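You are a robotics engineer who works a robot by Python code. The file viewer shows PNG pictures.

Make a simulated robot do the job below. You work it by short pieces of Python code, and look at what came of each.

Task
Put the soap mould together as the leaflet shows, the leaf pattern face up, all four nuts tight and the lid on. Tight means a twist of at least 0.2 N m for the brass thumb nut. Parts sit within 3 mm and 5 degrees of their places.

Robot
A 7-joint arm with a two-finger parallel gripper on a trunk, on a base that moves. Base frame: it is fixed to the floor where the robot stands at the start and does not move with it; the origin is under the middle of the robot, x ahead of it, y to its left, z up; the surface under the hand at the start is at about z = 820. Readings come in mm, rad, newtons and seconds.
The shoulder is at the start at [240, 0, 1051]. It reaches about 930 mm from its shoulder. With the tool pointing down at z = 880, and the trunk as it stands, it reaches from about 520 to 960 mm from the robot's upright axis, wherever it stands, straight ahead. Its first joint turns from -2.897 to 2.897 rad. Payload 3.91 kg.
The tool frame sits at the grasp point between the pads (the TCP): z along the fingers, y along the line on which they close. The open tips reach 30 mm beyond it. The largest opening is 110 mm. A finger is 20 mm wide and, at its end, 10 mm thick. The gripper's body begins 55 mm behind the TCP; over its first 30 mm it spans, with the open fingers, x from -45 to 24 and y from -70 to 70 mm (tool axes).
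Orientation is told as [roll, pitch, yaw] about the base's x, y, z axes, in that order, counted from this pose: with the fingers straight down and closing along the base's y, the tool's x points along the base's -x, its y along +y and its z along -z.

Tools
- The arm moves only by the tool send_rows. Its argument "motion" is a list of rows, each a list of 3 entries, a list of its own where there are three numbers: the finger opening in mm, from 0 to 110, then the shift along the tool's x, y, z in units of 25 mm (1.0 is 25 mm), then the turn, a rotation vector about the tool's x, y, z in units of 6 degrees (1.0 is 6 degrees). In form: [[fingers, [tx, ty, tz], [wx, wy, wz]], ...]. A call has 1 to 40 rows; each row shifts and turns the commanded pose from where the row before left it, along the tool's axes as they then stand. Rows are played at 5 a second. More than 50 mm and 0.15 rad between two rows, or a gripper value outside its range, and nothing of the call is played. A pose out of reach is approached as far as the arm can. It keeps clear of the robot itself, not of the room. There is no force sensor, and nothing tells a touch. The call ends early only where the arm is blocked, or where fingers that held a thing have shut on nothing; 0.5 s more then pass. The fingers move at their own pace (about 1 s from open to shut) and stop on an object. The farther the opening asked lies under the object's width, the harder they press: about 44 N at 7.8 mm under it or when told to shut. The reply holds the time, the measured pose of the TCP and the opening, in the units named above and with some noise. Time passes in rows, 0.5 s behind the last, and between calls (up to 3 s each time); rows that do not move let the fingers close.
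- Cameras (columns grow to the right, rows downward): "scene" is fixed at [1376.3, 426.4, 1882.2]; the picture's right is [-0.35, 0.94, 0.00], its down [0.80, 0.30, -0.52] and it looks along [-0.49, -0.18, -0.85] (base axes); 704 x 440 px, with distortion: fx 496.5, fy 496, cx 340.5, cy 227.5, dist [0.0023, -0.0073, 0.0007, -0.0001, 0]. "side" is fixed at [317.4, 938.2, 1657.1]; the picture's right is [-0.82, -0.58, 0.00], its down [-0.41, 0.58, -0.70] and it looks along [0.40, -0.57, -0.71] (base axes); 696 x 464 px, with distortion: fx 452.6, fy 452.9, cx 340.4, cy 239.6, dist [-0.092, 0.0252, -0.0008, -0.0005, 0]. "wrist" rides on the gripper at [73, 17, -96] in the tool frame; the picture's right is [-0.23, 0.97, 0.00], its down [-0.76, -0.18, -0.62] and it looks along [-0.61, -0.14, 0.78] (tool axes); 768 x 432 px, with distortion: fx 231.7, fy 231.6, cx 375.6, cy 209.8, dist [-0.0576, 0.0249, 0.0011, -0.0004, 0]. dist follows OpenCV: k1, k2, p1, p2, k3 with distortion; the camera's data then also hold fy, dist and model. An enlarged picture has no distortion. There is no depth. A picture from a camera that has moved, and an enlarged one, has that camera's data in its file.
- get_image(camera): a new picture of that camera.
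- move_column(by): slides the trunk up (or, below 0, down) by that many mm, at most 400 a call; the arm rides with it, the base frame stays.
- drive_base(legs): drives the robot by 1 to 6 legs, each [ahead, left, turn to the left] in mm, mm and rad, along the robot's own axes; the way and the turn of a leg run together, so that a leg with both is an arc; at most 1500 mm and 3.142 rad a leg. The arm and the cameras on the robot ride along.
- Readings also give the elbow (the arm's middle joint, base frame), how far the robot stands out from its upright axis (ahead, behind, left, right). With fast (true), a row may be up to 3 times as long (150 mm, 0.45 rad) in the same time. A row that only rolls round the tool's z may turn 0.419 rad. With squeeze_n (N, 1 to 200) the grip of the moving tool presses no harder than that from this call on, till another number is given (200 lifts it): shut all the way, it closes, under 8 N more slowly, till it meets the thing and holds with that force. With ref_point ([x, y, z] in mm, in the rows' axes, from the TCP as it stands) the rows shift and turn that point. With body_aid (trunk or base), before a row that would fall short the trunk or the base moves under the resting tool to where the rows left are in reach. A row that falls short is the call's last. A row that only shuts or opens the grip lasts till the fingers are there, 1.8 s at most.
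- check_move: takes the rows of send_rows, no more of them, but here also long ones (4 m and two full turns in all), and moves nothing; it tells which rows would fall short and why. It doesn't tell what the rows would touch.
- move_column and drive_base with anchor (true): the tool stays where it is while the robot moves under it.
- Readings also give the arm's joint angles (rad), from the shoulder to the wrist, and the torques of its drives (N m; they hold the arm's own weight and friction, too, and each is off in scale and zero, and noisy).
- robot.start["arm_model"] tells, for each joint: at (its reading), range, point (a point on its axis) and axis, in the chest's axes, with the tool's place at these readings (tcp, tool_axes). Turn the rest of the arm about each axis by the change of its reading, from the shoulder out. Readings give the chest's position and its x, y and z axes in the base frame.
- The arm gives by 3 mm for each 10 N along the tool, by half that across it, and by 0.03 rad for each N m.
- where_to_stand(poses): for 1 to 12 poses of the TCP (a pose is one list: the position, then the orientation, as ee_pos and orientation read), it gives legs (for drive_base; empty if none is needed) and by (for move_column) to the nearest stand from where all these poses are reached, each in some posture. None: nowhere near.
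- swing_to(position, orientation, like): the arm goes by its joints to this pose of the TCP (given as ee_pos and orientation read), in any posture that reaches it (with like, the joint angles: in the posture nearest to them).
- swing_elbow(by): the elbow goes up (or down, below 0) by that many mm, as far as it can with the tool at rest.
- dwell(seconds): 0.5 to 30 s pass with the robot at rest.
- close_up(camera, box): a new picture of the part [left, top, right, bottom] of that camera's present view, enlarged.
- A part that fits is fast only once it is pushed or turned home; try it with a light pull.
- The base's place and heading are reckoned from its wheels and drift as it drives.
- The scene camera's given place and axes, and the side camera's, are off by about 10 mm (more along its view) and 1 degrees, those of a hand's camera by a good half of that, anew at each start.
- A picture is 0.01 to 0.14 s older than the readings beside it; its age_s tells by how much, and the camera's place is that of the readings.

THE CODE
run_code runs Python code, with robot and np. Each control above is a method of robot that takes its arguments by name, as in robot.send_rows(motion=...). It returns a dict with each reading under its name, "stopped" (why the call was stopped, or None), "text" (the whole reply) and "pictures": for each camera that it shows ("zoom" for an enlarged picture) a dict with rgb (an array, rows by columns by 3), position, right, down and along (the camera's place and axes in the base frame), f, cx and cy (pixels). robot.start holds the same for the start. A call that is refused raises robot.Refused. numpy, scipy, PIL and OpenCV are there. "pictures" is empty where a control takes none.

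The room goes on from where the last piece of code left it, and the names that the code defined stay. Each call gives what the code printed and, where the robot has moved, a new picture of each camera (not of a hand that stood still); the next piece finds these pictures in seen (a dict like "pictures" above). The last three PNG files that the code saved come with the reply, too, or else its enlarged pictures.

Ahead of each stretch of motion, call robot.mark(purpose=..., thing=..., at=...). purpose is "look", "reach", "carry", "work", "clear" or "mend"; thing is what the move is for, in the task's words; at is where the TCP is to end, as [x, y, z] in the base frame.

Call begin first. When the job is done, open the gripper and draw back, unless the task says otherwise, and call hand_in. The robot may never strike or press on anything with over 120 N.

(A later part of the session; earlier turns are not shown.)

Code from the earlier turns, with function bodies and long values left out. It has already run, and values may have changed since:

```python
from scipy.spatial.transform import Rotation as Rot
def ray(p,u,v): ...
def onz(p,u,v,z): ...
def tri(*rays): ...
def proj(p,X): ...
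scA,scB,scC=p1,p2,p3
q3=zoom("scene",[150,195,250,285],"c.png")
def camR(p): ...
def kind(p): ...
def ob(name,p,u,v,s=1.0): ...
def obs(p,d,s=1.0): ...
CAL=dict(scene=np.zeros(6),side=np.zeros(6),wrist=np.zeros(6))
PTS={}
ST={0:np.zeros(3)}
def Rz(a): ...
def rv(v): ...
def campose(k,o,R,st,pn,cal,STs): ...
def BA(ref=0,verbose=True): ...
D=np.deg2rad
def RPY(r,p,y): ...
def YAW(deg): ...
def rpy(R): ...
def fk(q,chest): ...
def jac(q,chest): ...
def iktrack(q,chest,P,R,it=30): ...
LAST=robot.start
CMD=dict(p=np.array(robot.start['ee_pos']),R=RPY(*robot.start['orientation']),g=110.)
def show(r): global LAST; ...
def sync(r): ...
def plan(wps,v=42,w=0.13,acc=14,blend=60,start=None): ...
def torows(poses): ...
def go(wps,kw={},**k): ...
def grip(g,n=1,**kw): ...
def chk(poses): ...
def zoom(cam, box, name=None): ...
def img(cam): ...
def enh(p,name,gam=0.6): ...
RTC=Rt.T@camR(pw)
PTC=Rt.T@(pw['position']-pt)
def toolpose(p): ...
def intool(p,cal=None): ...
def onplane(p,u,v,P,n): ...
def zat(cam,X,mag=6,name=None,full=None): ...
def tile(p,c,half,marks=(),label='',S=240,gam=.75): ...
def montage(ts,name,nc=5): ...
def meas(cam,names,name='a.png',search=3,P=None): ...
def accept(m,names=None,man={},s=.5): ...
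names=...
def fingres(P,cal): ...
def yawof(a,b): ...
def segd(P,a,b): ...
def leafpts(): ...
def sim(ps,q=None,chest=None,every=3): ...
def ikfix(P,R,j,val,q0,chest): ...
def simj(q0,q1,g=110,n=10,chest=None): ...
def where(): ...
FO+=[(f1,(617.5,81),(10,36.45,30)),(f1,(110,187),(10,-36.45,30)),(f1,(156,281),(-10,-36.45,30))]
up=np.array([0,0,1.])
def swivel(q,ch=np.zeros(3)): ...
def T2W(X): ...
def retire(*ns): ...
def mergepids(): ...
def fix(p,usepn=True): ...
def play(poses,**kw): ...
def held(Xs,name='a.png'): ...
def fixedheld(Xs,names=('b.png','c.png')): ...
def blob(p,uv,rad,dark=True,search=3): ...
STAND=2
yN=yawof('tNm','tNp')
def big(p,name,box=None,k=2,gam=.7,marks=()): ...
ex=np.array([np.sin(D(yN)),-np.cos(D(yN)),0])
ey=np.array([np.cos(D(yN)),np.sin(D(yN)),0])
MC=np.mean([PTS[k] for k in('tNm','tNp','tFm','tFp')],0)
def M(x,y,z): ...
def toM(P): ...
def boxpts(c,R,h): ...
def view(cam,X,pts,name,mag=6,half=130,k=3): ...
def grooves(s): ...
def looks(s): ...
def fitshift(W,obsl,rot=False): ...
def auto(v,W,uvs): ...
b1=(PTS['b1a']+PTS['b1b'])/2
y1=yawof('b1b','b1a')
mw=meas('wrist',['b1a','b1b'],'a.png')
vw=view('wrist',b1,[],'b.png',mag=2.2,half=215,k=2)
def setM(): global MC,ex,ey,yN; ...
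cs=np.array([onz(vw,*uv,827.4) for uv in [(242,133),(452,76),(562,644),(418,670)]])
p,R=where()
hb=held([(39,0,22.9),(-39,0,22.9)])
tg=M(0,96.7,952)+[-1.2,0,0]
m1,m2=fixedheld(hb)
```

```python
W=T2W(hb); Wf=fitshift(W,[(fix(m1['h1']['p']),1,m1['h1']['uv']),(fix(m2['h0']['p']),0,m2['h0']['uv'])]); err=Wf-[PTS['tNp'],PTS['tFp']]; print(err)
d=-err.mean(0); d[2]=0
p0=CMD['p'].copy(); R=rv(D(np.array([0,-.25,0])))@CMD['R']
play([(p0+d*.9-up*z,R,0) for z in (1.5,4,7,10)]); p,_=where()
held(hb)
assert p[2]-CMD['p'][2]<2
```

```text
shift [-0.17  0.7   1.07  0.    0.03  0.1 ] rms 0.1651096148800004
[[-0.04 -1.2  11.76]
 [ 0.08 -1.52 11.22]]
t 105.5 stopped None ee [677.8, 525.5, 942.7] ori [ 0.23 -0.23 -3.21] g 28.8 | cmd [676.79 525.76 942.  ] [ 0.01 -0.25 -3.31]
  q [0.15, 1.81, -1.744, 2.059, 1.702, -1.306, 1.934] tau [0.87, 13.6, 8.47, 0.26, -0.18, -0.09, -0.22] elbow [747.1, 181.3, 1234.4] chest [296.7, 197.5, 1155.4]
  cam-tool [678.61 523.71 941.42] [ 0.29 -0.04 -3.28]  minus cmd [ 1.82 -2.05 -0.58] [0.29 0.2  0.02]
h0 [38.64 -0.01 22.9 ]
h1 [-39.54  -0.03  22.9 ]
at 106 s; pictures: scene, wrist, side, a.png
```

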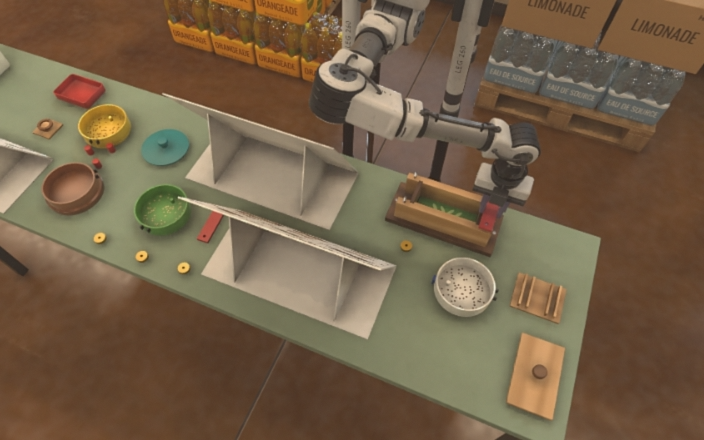

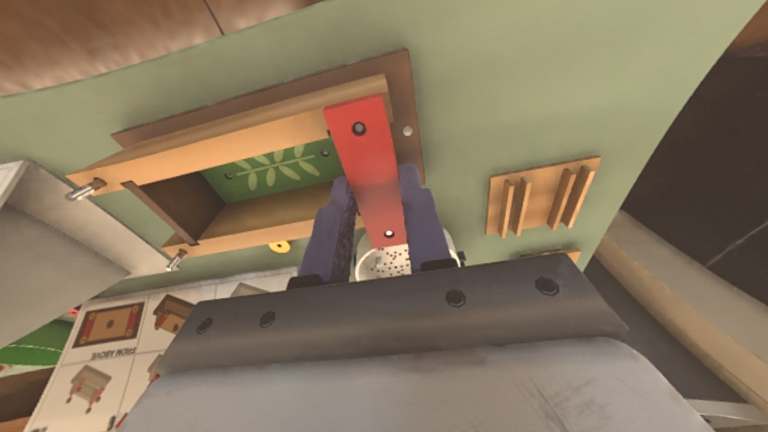

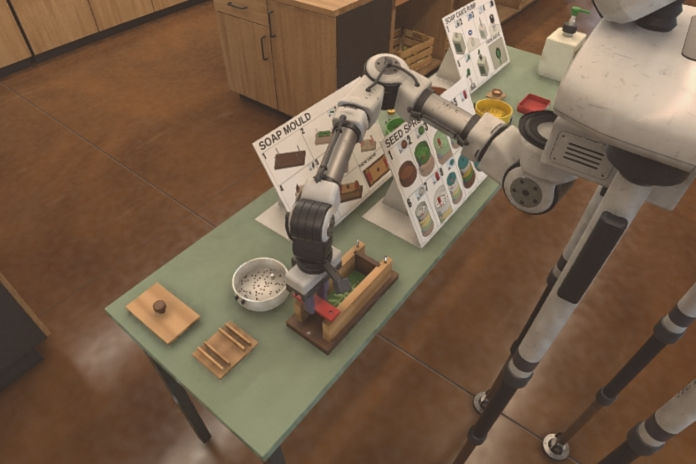

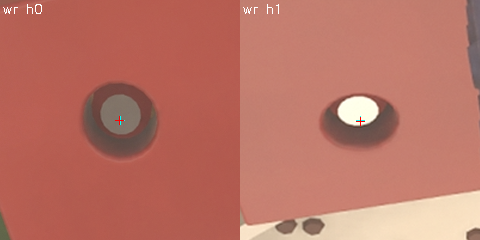

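```python
go([(CMD['p']+[-.2,0,-15.7],None,0)],v=7,acc=6); where()
view('side',M(0,97,905),[],'a.png',half=170,k=2)
q=np.array(LAST['joint angles']); pts=fk(q,np.array(LAST['chest position']))[2]
v1=view('side',pts[5],pts[5:],'b.png',mag=3.5,half=220,k=2); v2=view('scene',pts[5],pts[5:],'c.png',mag=3.5,half=220,k=2)
for v in (v1,v2): print('px/mm',v['f']/((pts[5]-v['position'])@v['along']))
Q3=fix(q3); bw=np.array([onz(Q3,*uv,862) for uv in [(28,78),(140,162),(289,40),(70,140),(240,122)]]); print(bw)
A_=np.c_[2*bw[:,:2],np.ones(5)]; s=np.linalg.lstsq(A_,(bw[:,:2]**2).sum(1),rcond=None)[0]; print('bowl',s[:2],np.sqrt(s[2]+s[0]**2+s[1]**2))
print('L1 plate',onz(Q3,357,387,823),onz(Q3,495,162,823),'L1 top',PTS['L1tm'],PTS['L1tp'],PTS['L1bp'],'L2',PTS['L2tm'],'L3',onz(fix(scC),151,187,823),onz(fix(scC),58,293,823))
```

```text
t 106.5 stopped None ee [679.5, 524.4, 928.2] ori [ 0.17 -0.29 -3.21] g 28.8 | cmd [676.59 525.76 926.3 ] [ 0.01 -0.25 -3.31]
  q [0.143, 1.789, -1.768, 2.058, 1.672, -1.295, 1.941] tau [-0.06, 12.78, 6.72, 0.26, -0.26, -0.06, -0.22] elbow [751.1, 182.9, 1227.1] chest [296.4, 197.2, 1155.6]
  cam-tool [678.02 523.93 927.72] [ 0.21 -0.17 -3.3 ]  minus cmd [ 1.43 -1.82  1.42] [0.2  0.07 0.01]
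px/mm 4.0451819164497405
px/mm 3.6314801829348724
[[ 927.09 -292.61  862.  ]
 [ 951.5  -213.56  862.  ]
 [ 863.05 -179.91  862.  ]
 [ 951.92 -252.96  862.  ]
 [ 914.63 -178.74  862.  ]]
bowl [ 890.42 -238.5 ] 64.73852539064625
L1 plate [1011.1   -72.78  823.  ] [874.62 -67.09 823.  ] L1 top [ 970.47  -71.66 1083.46] [ 988.95  346.86 1083.12] [838.48 353.36 824.74] L2 [ 730.44 -246.35 1082.4 ] L3 [ 831.31 -628.54  823.  ] [1025.09 -632.79  823.  ]
at 107 s; pictures: scene, wrist, side, a.png, b.png, c.png
```

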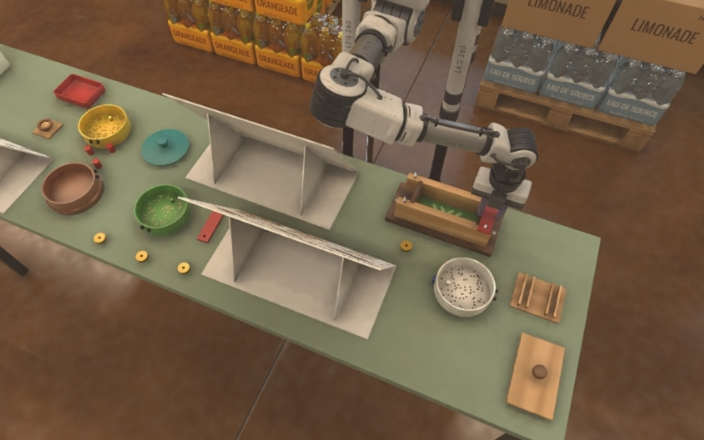

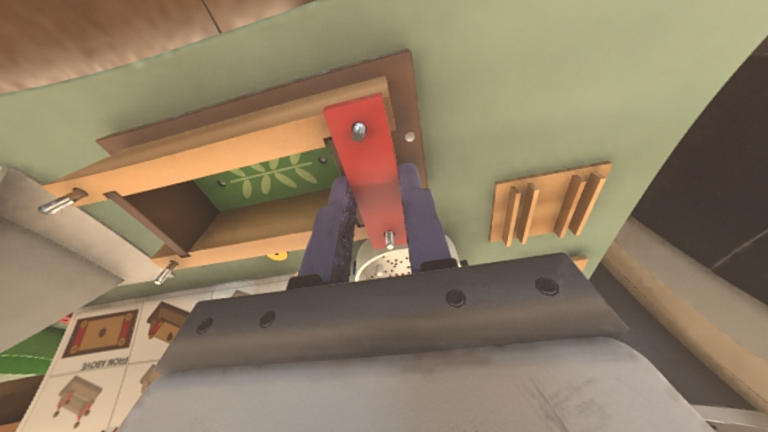

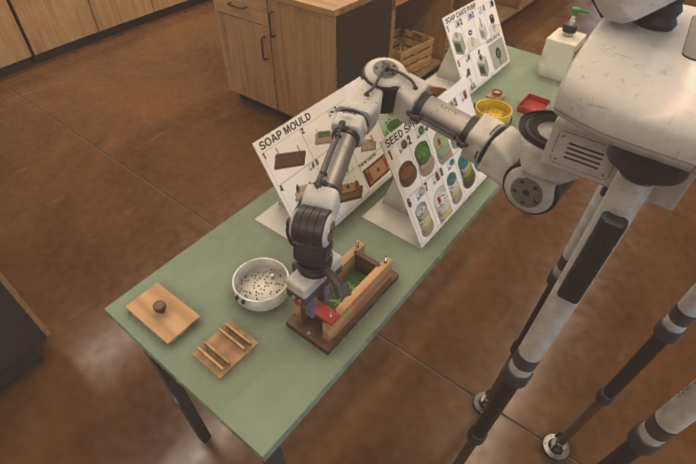

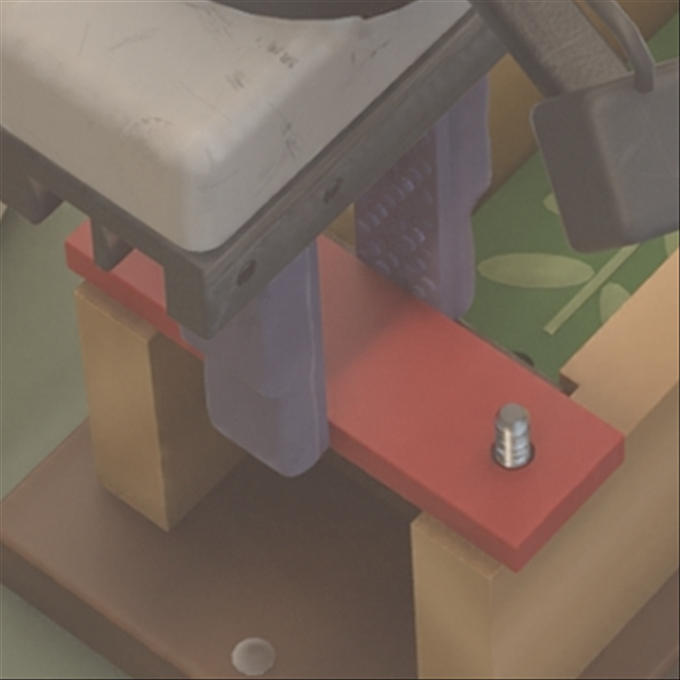

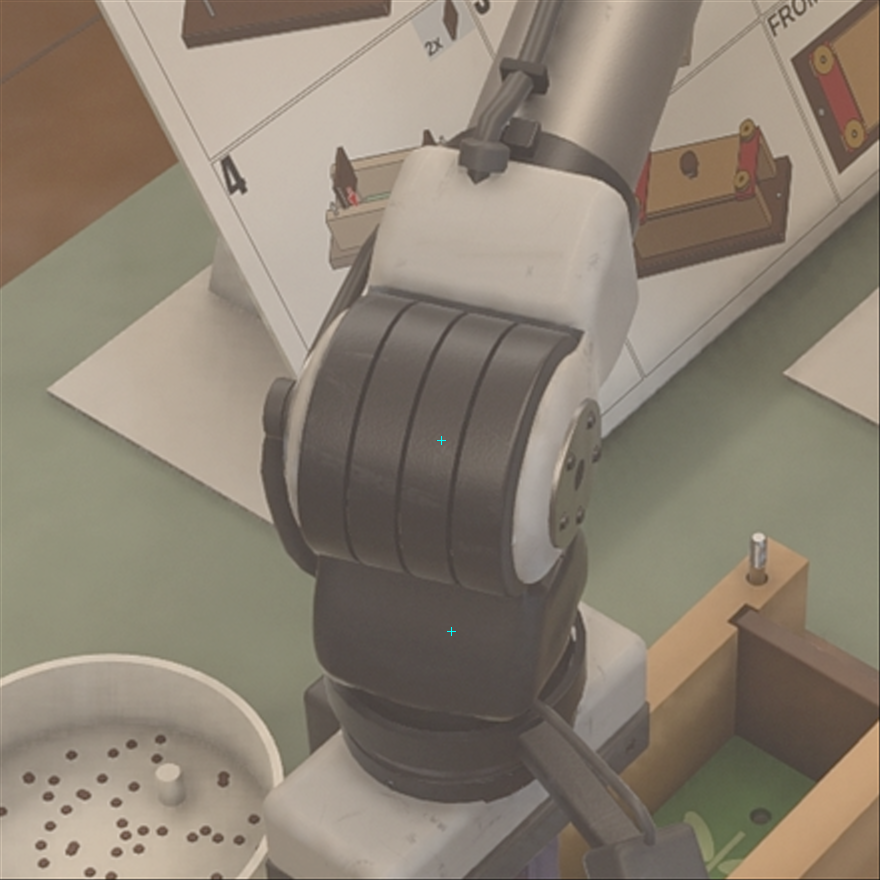

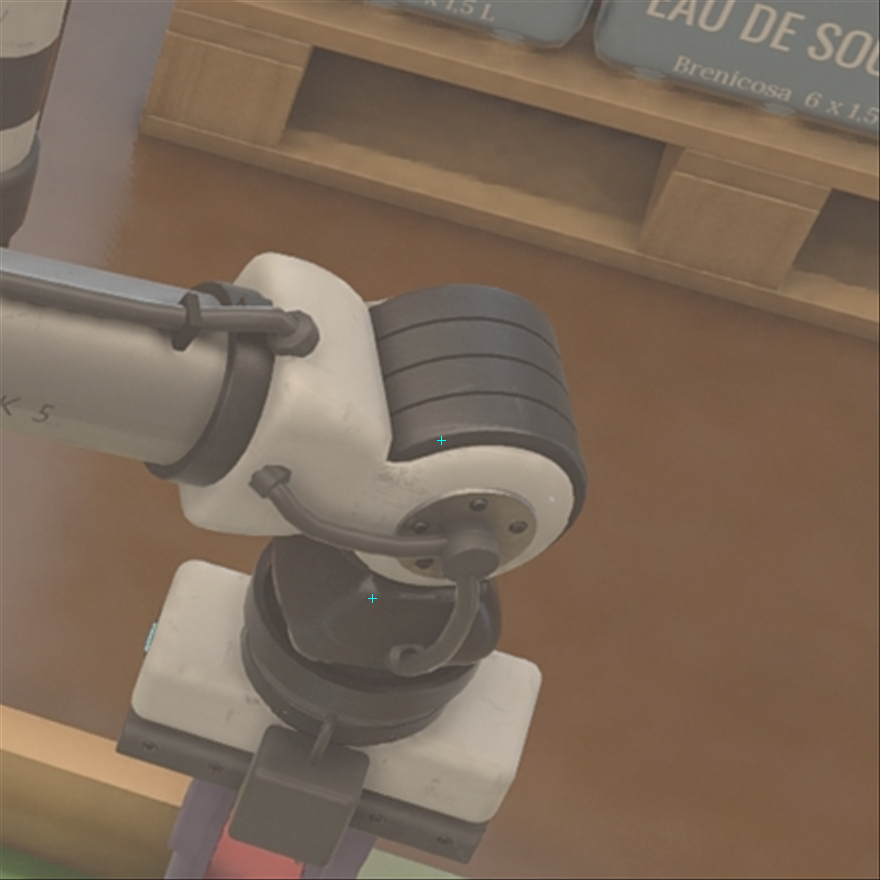

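```python
b2=(PTS['b2a']+PTS['b2b'])/2; y2=yawof('b2b','b2a'); print(b2,y2)
robot.mark(purpose="clear",thing="red bar",at=[677,526,1000])
play([(CMD['p']+up*1.5,CMD['R'],44)]*2)
robot.mark(purpose="reach",thing="second red bar",at=[float(b2[0]),float(b2[1]-6),851.])
ps=plan([((678,524,1020),YAW(0),60),((730,330,1175),YAW(50),100),((836,135,1180),YAW(90),110)],v=45,w=.14,blend=70); sim(ps,every=3); t_=chk(ps); print(t_)
assert 'every row' in t_
play(ps); where()
def drive(leg):
    global STAND
    pa,Ra=toolpose(img('wrist')); r=robot.drive_base(legs=[leg]); show(r); STAND+=1; ST[STAND]=np.zeros(3)
    pb,Rb=toolpose(img('wrist')); Q=Rz(Rot.from_matrix(Rb@Ra.T).as_rotvec()[2]); z=CMD['p'][2]; CMD['p']=pb+Q@(CMD['p']-pa); CMD['p'][2]=z; CMD['R']=Q@CMD['R']; where()
drive([42,-297,0])
mw=meas('wrist',['b2a','b2b','n1','n2','L1tm','L2tm','n0','sm'],'a.png',search=4); view('side',M(0,97,905),[],'b.png',half=150,k=2);
```

```text
[ 878.98 -113.08  827.44] 0.539919511542569
t 107.3 stopped None ee [679.4, 525.3, 927.2] ori [ 0.17 -0.29 -3.21] g 43.9 | cmd [676.59 525.76 927.8 ] [ 0.01 -0.25 -3.31]
  q [0.141, 1.787, -1.77, 2.058, 1.67, -1.293, 1.941] tau [0.7, 13.28, 8.03, 0.58, -0.17, -0.11, -0.25] elbow [751.1, 182.9, 1227.1] chest [296.5, 197.4, 1155.4]
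0 [677. 526. 936.] [ 0.14  1.8  -1.75  2.06  1.69 -1.31  1.94] err 0.000 elb [ 750.  183. 1231.] clear up 87 fore 92 wr 262 hand 210
3 [ 682.  509. 1030.] [ 0.23  1.9  -1.55  2.06  1.88 -1.43  1.75] err 0.000 elb [ 736.  154. 1274.] clear up 127 fore 135 wr 291 hand 238
6 [ 705.  422. 1101.] [ 0.51  1.91 -1.32  2.13  1.99 -1.6   1.21] err 0.000 elb [ 707.   61. 1282.] clear up 142 fore 150 wr 240 hand 184
9 [ 731.  333. 1166.] [ 0.73  1.84 -1.1   2.1   2.05 -1.82  0.64] err 0.000 elb [ 672.   -8. 1267.] clear up 141 fore 146 wr 209 hand 124
12 [ 786.  226. 1178.] [ 0.9   1.7  -1.02  1.99  1.94 -2.01 -0.04] err 0.000 elb [ 641.  -62. 1219.] clear up 113 fore 118 wr 171 hand 79
15 [ 832.  142. 1180.] [ 1.03  1.71 -1.07  1.83  1.86 -2.01 -0.65] err 0.000 elb [ 606.  -90. 1224.] clear up 138 fore 142 wr 178 hand 63
16 [ 836.  135. 1180.] [ 1.03  1.72 -1.08  1.81  1.85 -2.01 -0.69] err 0.000 elb [ 604.  -91. 1224.] clear up 140 fore 143 wr 180 hand 64
every row is in reach
t 111.3 stopped None ee [837.1, 133.4, 1180.6] ori [ 0.06  0.06 89.61] g 109.1 | cmd [ 836.  135. 1180.] [ 0.  0. 90.]
  q [1.122, 1.895, -1.211, 1.806, 1.984, -1.826, -0.764] tau [0.4, 13.95, 7.85, -1.19, -0.21, -0.1, -0.22] elbow [573.0, -91.5, 1283.0] chest [296.4, 197.5, 1154.8]
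  cam-tool [ 837.73  133.86 1180.31] [ 0.12  0.1  89.61]  minus cmd [ 1.73 -1.14  0.31] [-0.1   0.12 -0.39]
t 114.0 stopped None ee [881.7, -166.4, 1181.0] ori [ 0.06  0.06 89.73] g 109.1 | cmd [ 836.  135. 1180.] [ 0.  0. 90.]
  q [1.122, 1.894, -1.211, 1.806, 1.983, -1.826, -0.764] tau [0.13, 13.8, 7.65, -1.51, -0.12, -0.18, -0.24] elbow [618.9, -388.2, 1283.2] chest [341.3, -104.3, 1156.0]
  cam-tool [ 880.46 -166.53 1179.24] [ 0.22  0.13 89.78]  minus cmd [ 1.73 -1.13 -0.76] [-0.13  0.22 -0.39]
at 114 s; pictures: scene, wrist, side, a.png, b.png
```

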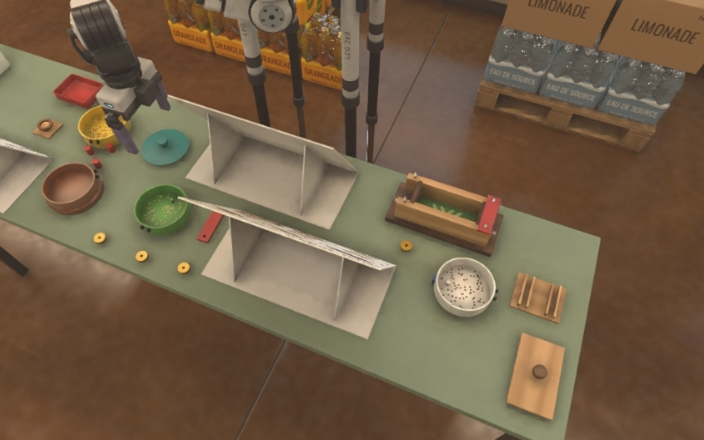

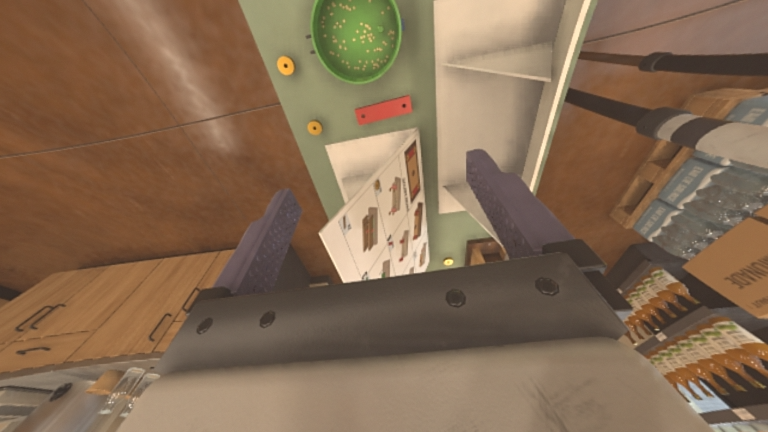

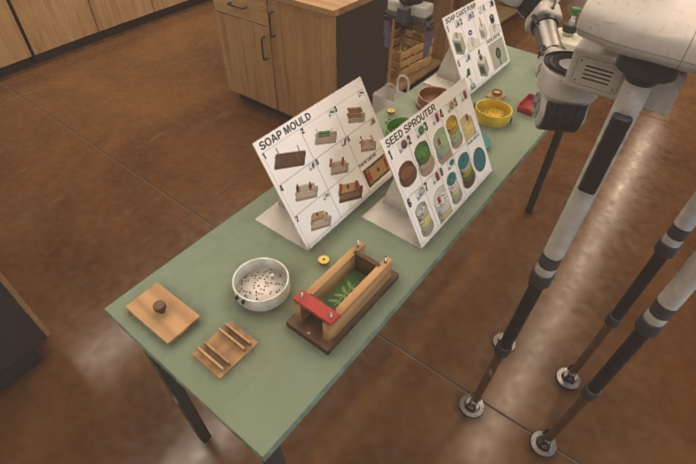

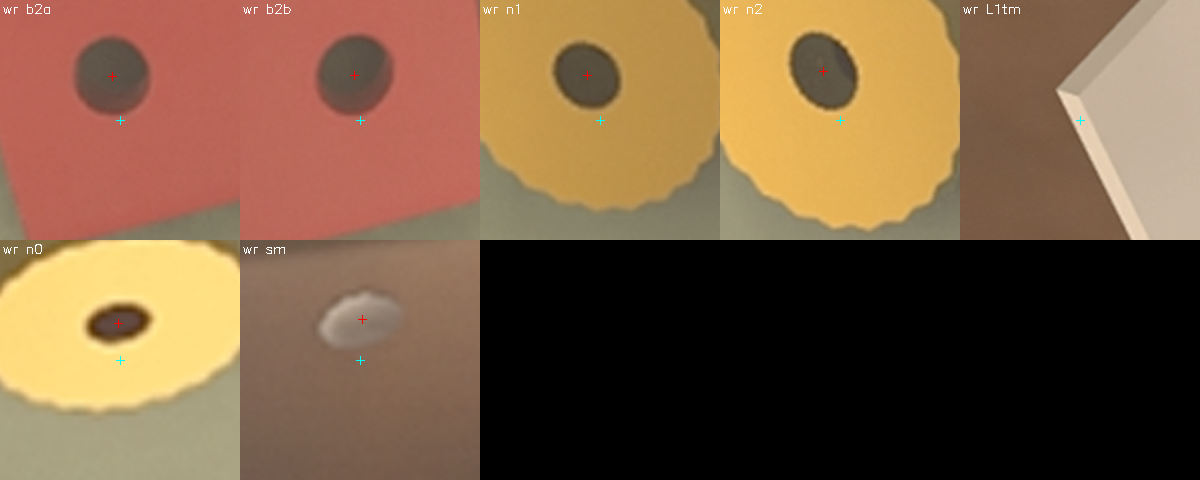

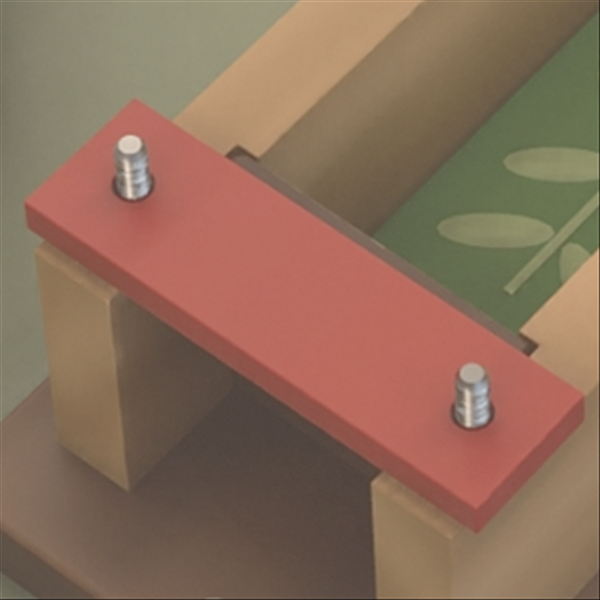

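```python
accept(mw,['b2a','b2b','n1','n2','n0'],dict(L1tm=(1068,93),sm=(361,320)))
FO+=[]
BA(ref=3); setM()
for k in names[8:]+['L1tm','L2tm']: print(k,PTS[k])
b2=(PTS['b2a']+PTS['b2b'])/2; y2=yawof('b2b','b2a'); print(b2,y2)
vw=view('wrist',b2+[0,30,0],[],'a.png',mag=3,half=215,k=2)
def handclear(P,R,g,LP):
    L=(LP-P)@R
    def box(lo,hi): return np.linalg.norm(np.maximum(np.maximum(np.array(lo)-L,L-hi),0),axis=1).min()
    return np.round([box([-45,-22,-110],[0,22,-55]),box([-24,-max(55,g/2+22),-110],[24,max(55,g/2+22),-34]),box([-10,-g/2-13,-55],[10,g/2+13,30]),box([55,-3,-130],[105,42,-80]),segd(LP,P-R[:,2]*110,P-R[:,2]*225)-42],0)
Rg=Rz(D(y2))@rv([D(5),0,0])@YAW(90); tip=b2+[0,-4,0]; tip[2]=821.3; Pg=tip-Rg[:,2]*30; print(Pg,Rg[:,2])
LP=leafpts()
for h in (0,30,60,120,200): print(h,handclear(Pg-Rg[:,2]*h,Rg,110,LP))
ch=np.array(LAST['chest position']); q=np.array(LAST['joint angles'])
def atswivel(P,R,sw,q0):
    best=None; q=np.array(q0)
    for v in np.arange(-1.2,-2.5,-.04):
        q=ikfix(P,R,2,v,q,ch); s=swivel(q)
        if best is None or abs(s-sw)<best[0]: best=(abs(s-sw),q)
    return best[1]
for h in (60,0):
    for sw in (80,70,55): qq=atswivel(Pg+up*h,Rg,sw,q); print(h,round(swivel(qq)),end=' '); sim([(Pg+up*h,Rg,110)],qq)
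```

```text
rms 0.27415963408600885 
 {'scene': array([-5.45,  5.52,  5.74, -1.01, -6.83, 13.52]), 'side': array([-4.5 , -8.73, -9.93, -8.85,  0.56, -1.4 ]), 'wrist': array([ -0.1 ,  -5.47,  -1.21, -13.98,  -9.1 ,   1.93])} {0: array([ 2.44, -3.01,  0.67]), 1: array([-1.33, -5.92,  2.21]), 2: array([-0.85, -4.5 ,  1.07]), 3: array([-0.,  0.,  0.])}
b2a [ 917.26 -116.14  827.38]
b2b [ 839.44 -116.95  827.37]
n0 [780.73 358.3  833.63]
n1 [1013.31 -118.68  833.62]
n2 [1019.2  -228.72  833.63]
n3 [1009.82 -353.84  833.64]
sm [664.21 299.51 838.19]
sp [678.34 548.98 838.2 ]
pm [668.46 374.33 842.48]
pp [674.13 474.02 842.48]
tNm [626.84 329.79 917.59]
tNp [637.89 523.08 917.63]
tFm [704.71 325.27 917.61]
tFp [715.62 518.91 917.64]
L1tm [ 969.99  -74.82 1083.76]
L2tm [ 729.92 -250.01 1082.3 ]
[ 878.35 -116.55  827.37] 0.5983081942817938
[ 878.38 -123.16  851.19] [-0.    0.09 -1.  ]
0 [ 13.  33.  43. 114.  22.]
30 [ 15.  34.  45. 117.  29.]
60 [ 17.  36.  46. 114.  39.]
120 [ 39.  39.  50. 104.  62.]
200 [ 78.  46.  54. 113.  99.]
60 78 0 [ 878. -123.  911.] [ 1.08  1.7  -1.76  2.03  1.66 -1.28 -0.66] err 0.000 elb [ 642. -403. 1194.] clear up 134 fore 31 wr 32 hand 11
60 70 0 [ 878. -123.  911.] [ 1.05  1.81 -1.84  2.03  1.74 -1.16 -0.68] err 0.000 elb [ 646. -392. 1233.] clear up 146 fore 47 wr 32 hand 11
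60 56 0 [ 878. -123.  911.] [ 0.97  2.01 -2.    2.03  1.9  -0.95 -0.74] err 0.000 elb [ 655. -360. 1297.] clear up 169 fore 66 wr 32 hand 11
0 81 0 [ 878. -123.  851.] [ 1.06  1.57 -1.84  1.99  1.51 -1.26 -0.65] err 0.000 elb [ 646. -402. 1147.] clear up 114 fore -7 wr 18 hand 13
0 69 0 [ 878. -123.  851.] [ 1.01  1.74 -1.96  1.99  1.63 -1.08 -0.65] err 0.000 elb [ 660. -389. 1203.] clear up 123 fore 13 wr 18 hand 13
0 55 0 [ 878. -123.  851.] [ 0.91  1.92 -2.12  1.99  1.78 -0.87 -0.69] err 0.000 elb [ 677. -357. 1263.] clear up 141 fore 37 wr 18 hand 13
at 114 s; pictures: a.png
```

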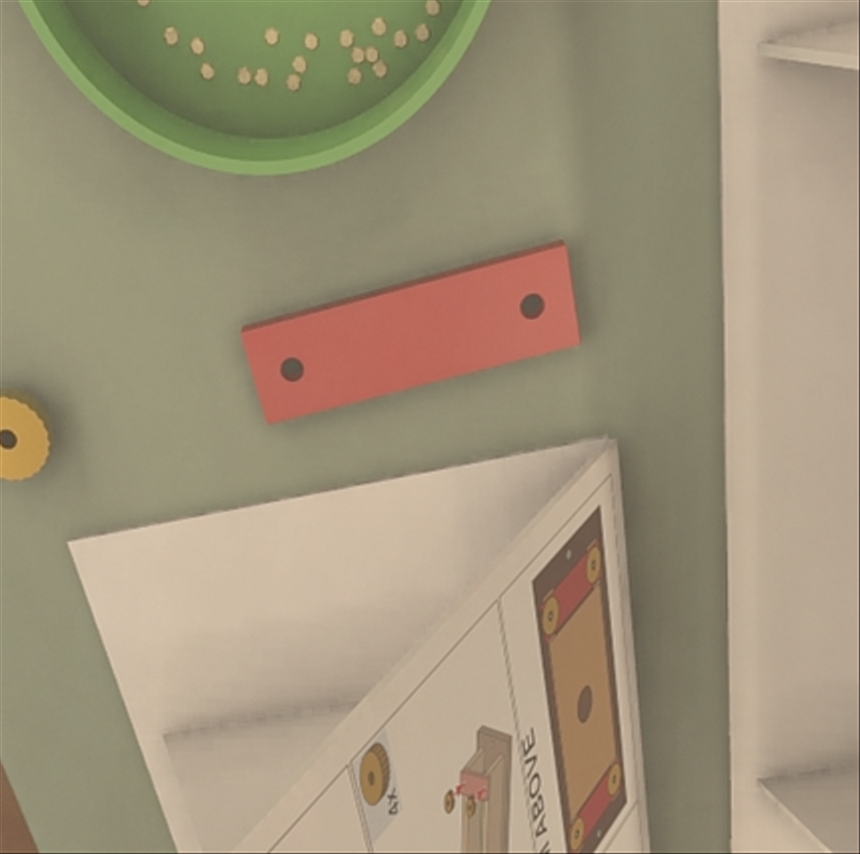

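```python
print('edge',onz(vw,612,437,823),onz(vw,67,542,823))
ps=plan([((879,-155,1000),Rg,110),(Pg+[-1,-10,56],Rg,110)],v=40,acc=11); play(ps); where(); print(swivel(LAST['joint angles']))
show(robot.swing_elbow(by=100)); where(); print(swivel(LAST['joint angles']))
mw=meas('wrist',['b2a','b2b','n1','n2'],'a.png')
```

```text
edge [819.9  -68.61 823.  ] [1010.79  -76.96  823.  ]
t 116.7 stopped None ee [881.0, -133.0, 907.6] ori [ 0.4  -4.87 90.13] g 109.1 | cmd [ 877.38 -133.16  907.19] [ 0.  -5.  90.6]
  q [1.117, 1.522, -1.653, 2.009, 1.548, -1.454, -0.677] tau [0.63, 14.19, 8.64, 2.23, 0.02, -0.15, -0.23] elbow [631.1, -409.7, 1133.0] chest [342.3, -104.3, 1154.3]
  cam-tool [ 880.14 -132.33  907.18] [ 0.34 -4.86 90.16]  minus cmd [ 2.76  0.83 -0.01] [-0.14  0.33 -0.41]
89.83751188995559
t 117.8 stopped None ee [880.5, -133.1, 907.4] ori [ 0.29 -4.93 90.24] g 109.1 | cmd [ 877.38 -133.16  907.19] [ 0.  -5.  90.6]
  q [1.059, 1.829, -1.866, 2.011, 1.754, -1.136, -0.702] tau [0.63, 13.62, 7.64, -0.22, -0.15, -0.11, -0.31] elbow [643.0, -389.8, 1239.2] chest [341.1, -103.5, 1157.3]
  cam-tool [ 879.66 -132.48  906.94] [ 0.3  -4.83 90.19]  minus cmd [ 2.28  0.68 -0.24] [-0.17  0.3  -0.38]
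68.39969960434283
at 118 s; pictures: scene, wrist, side, a.png
```

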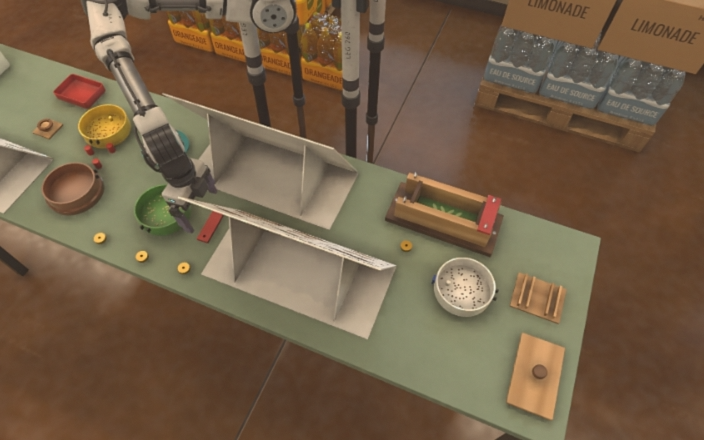

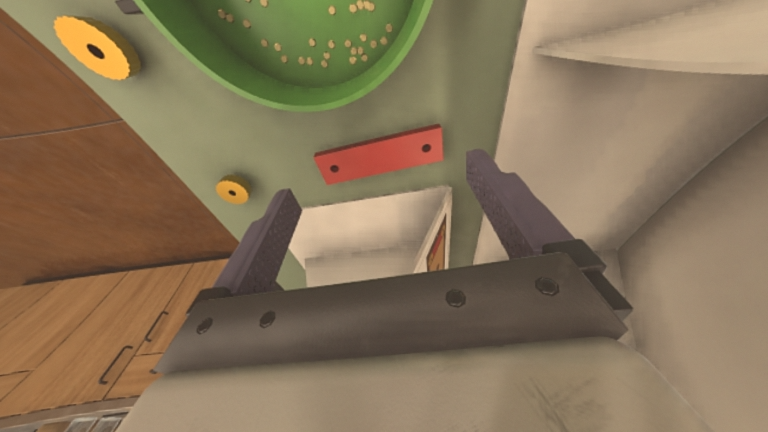

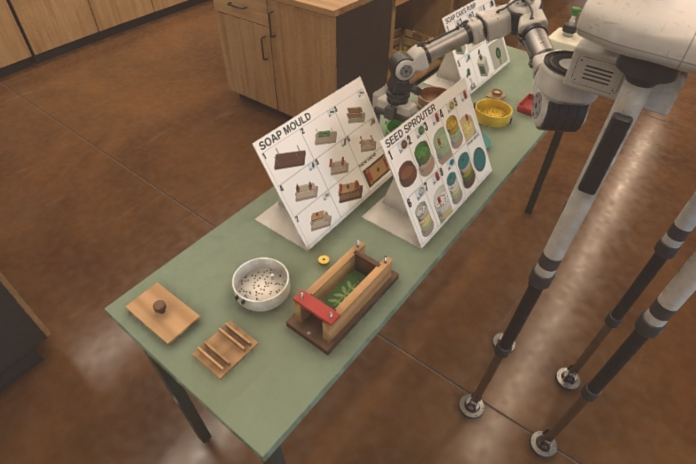

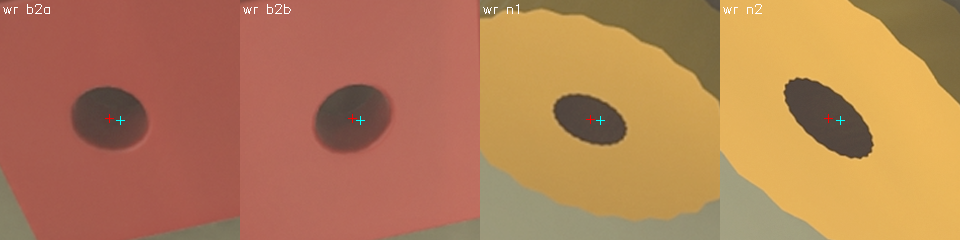

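```python
accept(mw); BA(ref=3,verbose=False); setM()
def real():
    f=fix(img('wrist')); c=CAL['wrist']; Rc=np.stack([f['right'],f['down'],f['along']],1)@rv(c[3:]/1000).T; o=f['position']-Rc@c[:3]; R=Rc@RTC.T; p=o-R@PTC
    print('  real',p,np.rad2deg(rpy(R))); return p,R
p,R=real()
b2=(PTS['b2a']+PTS['b2b'])/2; y2=yawof('b2b','b2a'); print(b2,y2)
Rg=Rz(D(y2))@rv([D(5),0,0])@YAW(90); tip=b2+[0,-4,0]; tip[2]=821.3; Pg=tip-Rg[:,2]*30
mc=meas('side',['L2tm','L2tp','L2bp','L1tm','L1tp'],'b.png')
show(robot.swing_elbow(by=60))
go([(CMD['p']+(Pg+[0,-1,12]-p),Rg@R.T@CMD['R'],110)],v=22,acc=10); where(); print(swivel(LAST['joint angles']))
sim([(CMD['p'],CMD['R'],110)])
mw=meas('wrist',['b2a','b2b','n1','n2'],'a.png'); accept(mw,['b2a','b2b','n2']); BA(ref=3,verbose=False); p,R=real(); b2=(PTS['b2a']+PTS['b2b'])/2; print((b2-p)@R)
```

```text
real [ 879.34 -132.27  906.91] [ 0.31 -4.83 90.18]
[ 878.9  -116.79  827.37] 0.5591907891144714
t 118.7 stopped None ee [880.7, -133.2, 907.4] ori [ 0.29 -4.93 90.24] g 109.1 | cmd [ 877.38 -133.16  907.19] [ 0.  -5.  90.6]
  q [0.981, 2.019, -2.021, 2.011, 1.915, -0.941, -0.764] tau [0.97, 13.59, 6.78, -1.15, 0.04, -0.18, -0.3] elbow [654.6, -359.3, 1297.3] chest [341.5, -103.6, 1155.4]
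t 120.0 stopped None ee [880.0, -125.1, 866.0] ori [-0.29 -5.21 90.64] g 109.1 | cmd [ 876.97 -125.31  863.46] [-0.31 -5.17 90.98]
  q [0.986, 1.862, -2.014, 2.002, 1.737, -0.983, -0.686] tau [0.22, 14.4, 7.2, 0.0, -0.15, -0.02, -0.24] elbow [661.5, -374.5, 1244.8] chest [341.6, -103.8, 1155.0]
  cam-tool [ 878.75 -124.96  865.14] [-0.2  -5.22 90.58]  minus cmd [1.78 0.34 1.69] [ 0.05  0.11 -0.39]
61.83628819031119
0 [ 877. -125.  863.] [ 0.98  1.86 -2.02  2.01  1.73 -0.98 -0.68] err 0.000 elb [ 662. -377. 1243.] clear up 140 fore 31 wr 23 hand 15
  real [ 878.07 -125.55  864.77] [-0.18 -5.19 90.6 ]
[-5.65 -1.25 38.02]
at 120 s; pictures: scene, wrist, side, b.png, a.png
```

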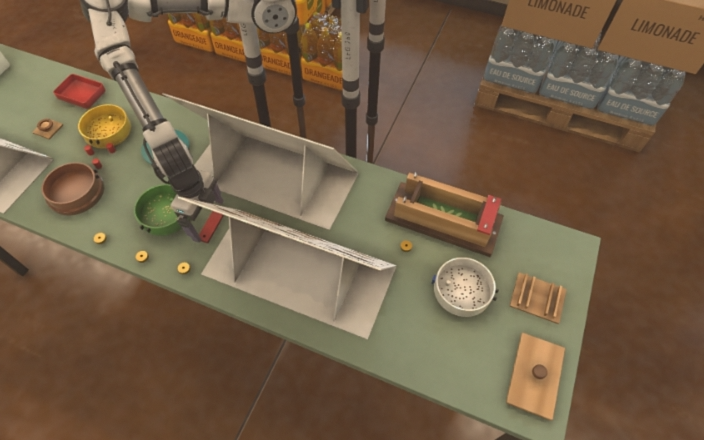

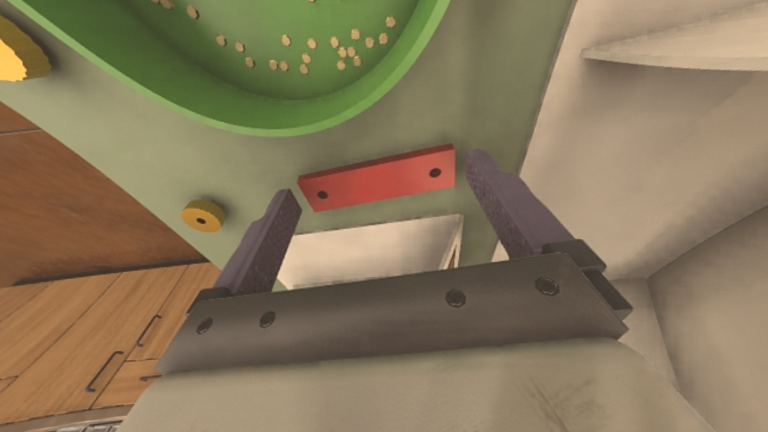

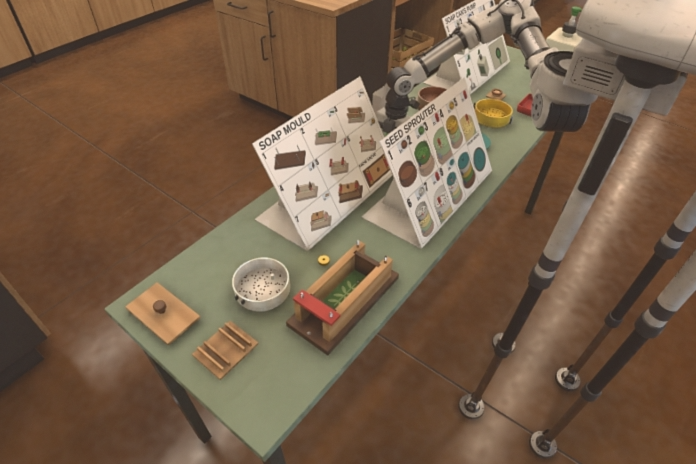

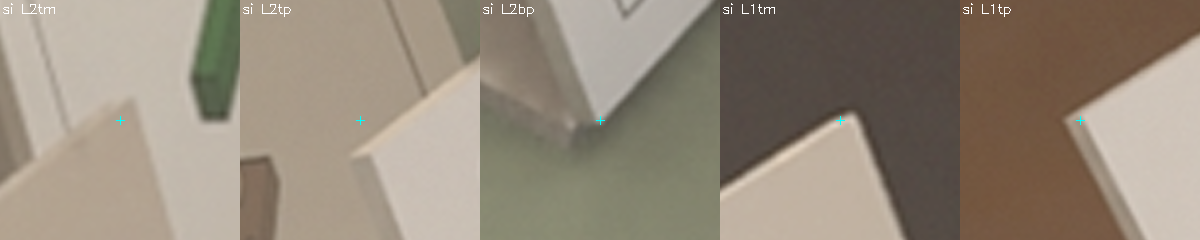

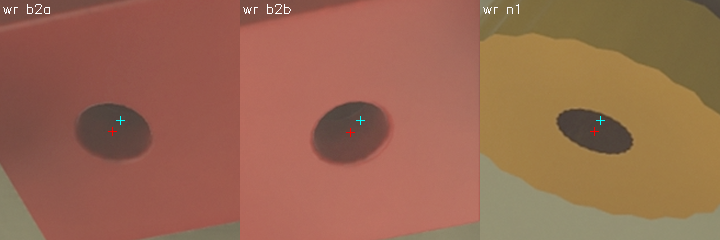

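```python
p0=CMD['p'].copy(); R=CMD['R']
play([(p0+[1.1,.5,-3],R,110),(p0+[1.1,1.2,-8],R,110),(p0+[1.1,1.8,-12],R,110),(p0+[1.1,2,-14.3],R,110)]); p,_=where()
assert p[2]<852.8
grip(0); p,R=where()
hb2=(np.array([PTS['b2b'],PTS['b2a']])-p)@R; print(hb2); RG2=R.copy()
hb2=held(hb2); print(np.linalg.norm(hb2[0]-hb2[1]))
```

```text
t 121.0 stopped None ee [880.0, -123.8, 851.5] ori [-0.11 -5.16 90.7 ] g 109.1 | cmd [ 878.07 -123.31  849.16] [-0.31 -5.17 90.98]
  q [0.969, 1.834, -2.037, 1.986, 1.707, -0.972, -0.675] tau [-0.25, 13.5, 6.52, 0.25, -0.13, -0.02, -0.23] elbow [666.8, -374.9, 1234.6] chest [341.5, -103.8, 1155.0]
  cam-tool [ 880.32 -123.48  850.7 ] [-0.08 -5.07 90.6 ]  minus cmd [ 2.25 -0.17  1.55] [-0.1   0.22 -0.35]
t 122.2 stopped None ee [879.6, -123.6, 851.4] ori [ 0.   -5.1  90.76] g 103.4 | cmd [ 878.07 -123.31  849.16] [-0.31 -5.17 90.98]
  q [0.967, 1.834, -2.037, 1.984, 1.709, -0.976, -0.675] tau [0.58, 14.01, 6.21, 0.49, -0.28, 0.21, -0.24] elbow [666.5, -372.8, 1229.6] chest [341.4, -103.8, 1155.0]
  cam-tool [ 880.51 -123.02  850.23] [ 0.03 -5.05 90.62]  minus cmd [2.44 0.29 1.07] [-0.13  0.34 -0.33]
[[ -4.57  40.06  23.32]
 [ -4.48 -37.89  23.27]]
h0 [-4.6  38.88 23.32]
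h1 [ -4.31 -38.98  23.27]
77.85682498512426
at 122 s; pictures: scene, wrist, side, a.png
```

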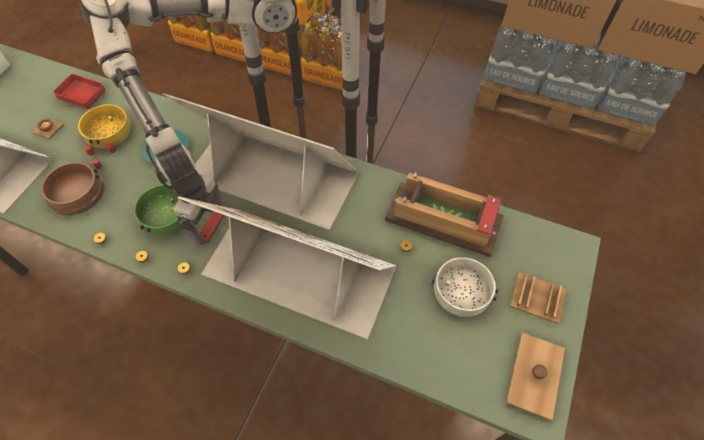

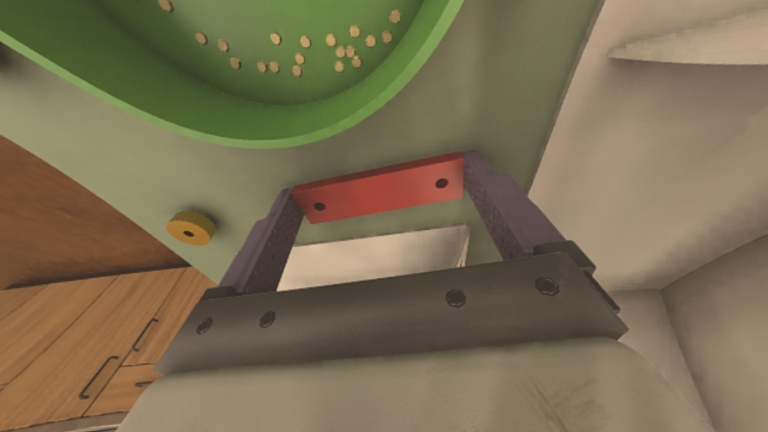

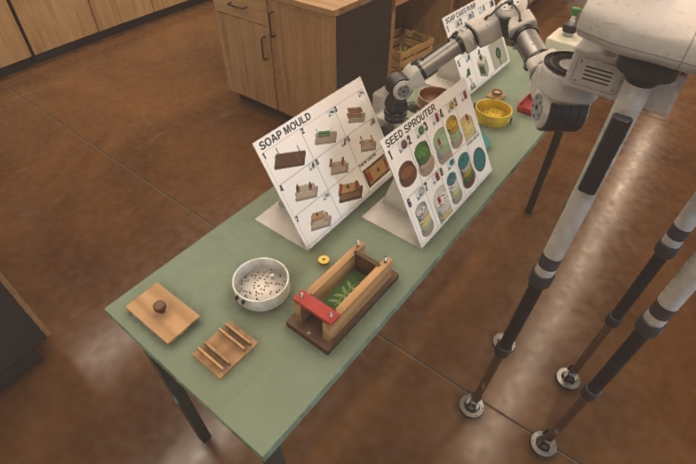

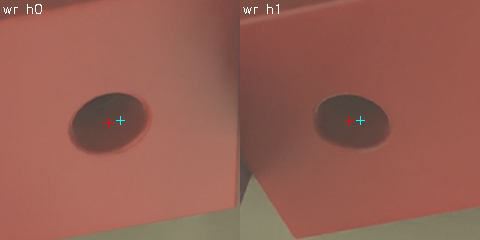

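```python
robot.mark(purpose="carry",thing="second red bar",at=[float(x) for x in M(0,-103,927)])
go([(CMD['p']+[0,-3,25],None,0)],v=14,acc=7)
h_=held(hb2); assert np.abs(h_-hb2).max()<.6
Rp=Rz(D(yN-90))@rv([D(5.05),0,0])@YAW(90); tg=M(0,-96.8,985)-Rp@hb2.mean(0)+[-1.5,0,0]; Rp=Rz(D(.3))@Rp
ps=plan([((872,-150,1000),None,0),((850,-140,1155),None,0),((800,110,1160),None,0),((tg[0]+10,tg[1]-5,1140),Rp,0),(tg,Rp,0)],v=42,acc=9,blend=70); sim(ps,every=3); t_=chk(ps); print(t_)
assert 'every row' in t_
play(ps); where(); print(swivel(LAST['joint angles'])); held(hb2)
mw=meas('wrist',['n0','sp','sm','tNp','tFp','tNm','tFm'],'b.png')
```

```text
t 123.4 stopped None ee [879.9, -126.3, 874.4] ori [ 0.   -5.16 90.76] g 103.4 | cmd [ 878.07 -126.31  874.16] [-0.31 -5.17 90.98]
  q [0.993, 1.876, -1.995, 2.002, 1.761, -0.998, -0.7] tau [-0.02, 14.6, 7.69, 0.06, 0.01, -0.2, -0.23] elbow [656.5, -375.8, 1247.8] chest [341.6, -103.8, 1154.9]
h0 [-4.58 38.87 23.32]
h1 [ -4.35 -38.9   23.27]
0 [ 878. -127.  879.] [ 1.    1.88 -1.99  2.02  1.76 -1.   -0.7 ] err 0.000 elb [ 657. -378. 1252.] clear up 148 fore 39 wr 28 hand 16
3 [ 875. -140.  945.] [ 1.08  1.98 -1.86  2.04  1.9  -1.08 -0.77] err 0.000 elb [ 628. -384. 1289.] clear up 180 fore 78 wr 59 hand 26
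6 [ 863. -146. 1064.] [ 1.22  2.12 -1.6   2.03  2.14 -1.25 -0.87] err 0.000 elb [ 581. -379. 1343.] clear up 221 fore 163 wr 113 hand 57
9 [ 840.  -89. 1155.] [ 1.19  2.16 -1.35  2.01  2.25 -1.43 -0.73] err 0.000 elb [ 584. -363. 1363.] clear up 226 fore 228 wr 166 hand 95
12 [ 816.   30. 1158.] [ 0.89  2.16 -1.32  2.02  2.24 -1.43 -0.41] err 0.000 elb [ 652. -311. 1363.] clear up 201 fore 229 wr 156 hand 70
15 [ 778.  144. 1156.] [ 0.56  2.16 -1.36  1.97  2.2  -1.42 -0.11] err 0.000 elb [ 710. -230. 1362.] clear up 181 fore 224 wr 142 hand 40
18 [ 716.  247. 1147.] [ 0.21  2.16 -1.44  1.91  2.16 -1.4   0.17] err 0.000 elb [ 738. -132. 1360.] clear up 172 fore 217 wr 147 hand 81
21 [ 670.  318. 1080.] [-0.06  2.12 -1.63  1.88  2.05 -1.28  0.37] err 0.000 elb [ 747.  -49. 1341.] clear up 161 fore 174 wr 150 hand 115
24 [ 665.  321. 1013.] [-0.11  2.05 -1.75  1.93  1.94 -1.18  0.43] err 0.000 elb [ 758.  -33. 1315.] clear up 144 fore 124 wr 126 hand 88
25 [ 664.  321. 1008.] [-0.12  2.04 -1.76  1.93  1.93 -1.17  0.44] err 0.000 elb [ 759.  -31. 1313.] clear up 142 fore 121 wr 125 hand 87
every row is in reach
t 128.9 stopped None ee [669.9, 322.0, 1008.6] ori [-0.06 -4.93 86.92] g 103.4 | cmd [ 664.34  320.81 1007.81] [ 0.   -5.05 87.06]
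  q [-0.082, 1.765, -1.557, 1.922, 1.717, -1.44, 0.492] tau [0.72, 14.1, 8.76, -0.05, -0.2, -0.03, -0.24] elbow [791.0, -37.0, 1226.6] chest [341.6, -103.7, 1155.6]
  cam-tool [ 669.05  321.63 1007.21] [ 0.06 -4.89 86.99]  minus cmd [ 4.71  0.82 -0.61] [-0.15  0.07 -0.07]
81.28337038875833
h0 [-4.69 39.   23.32]
h1 [ -4.45 -38.71  23.27]
at 129 s; pictures: scene, wrist, side, a.png, b.png
```

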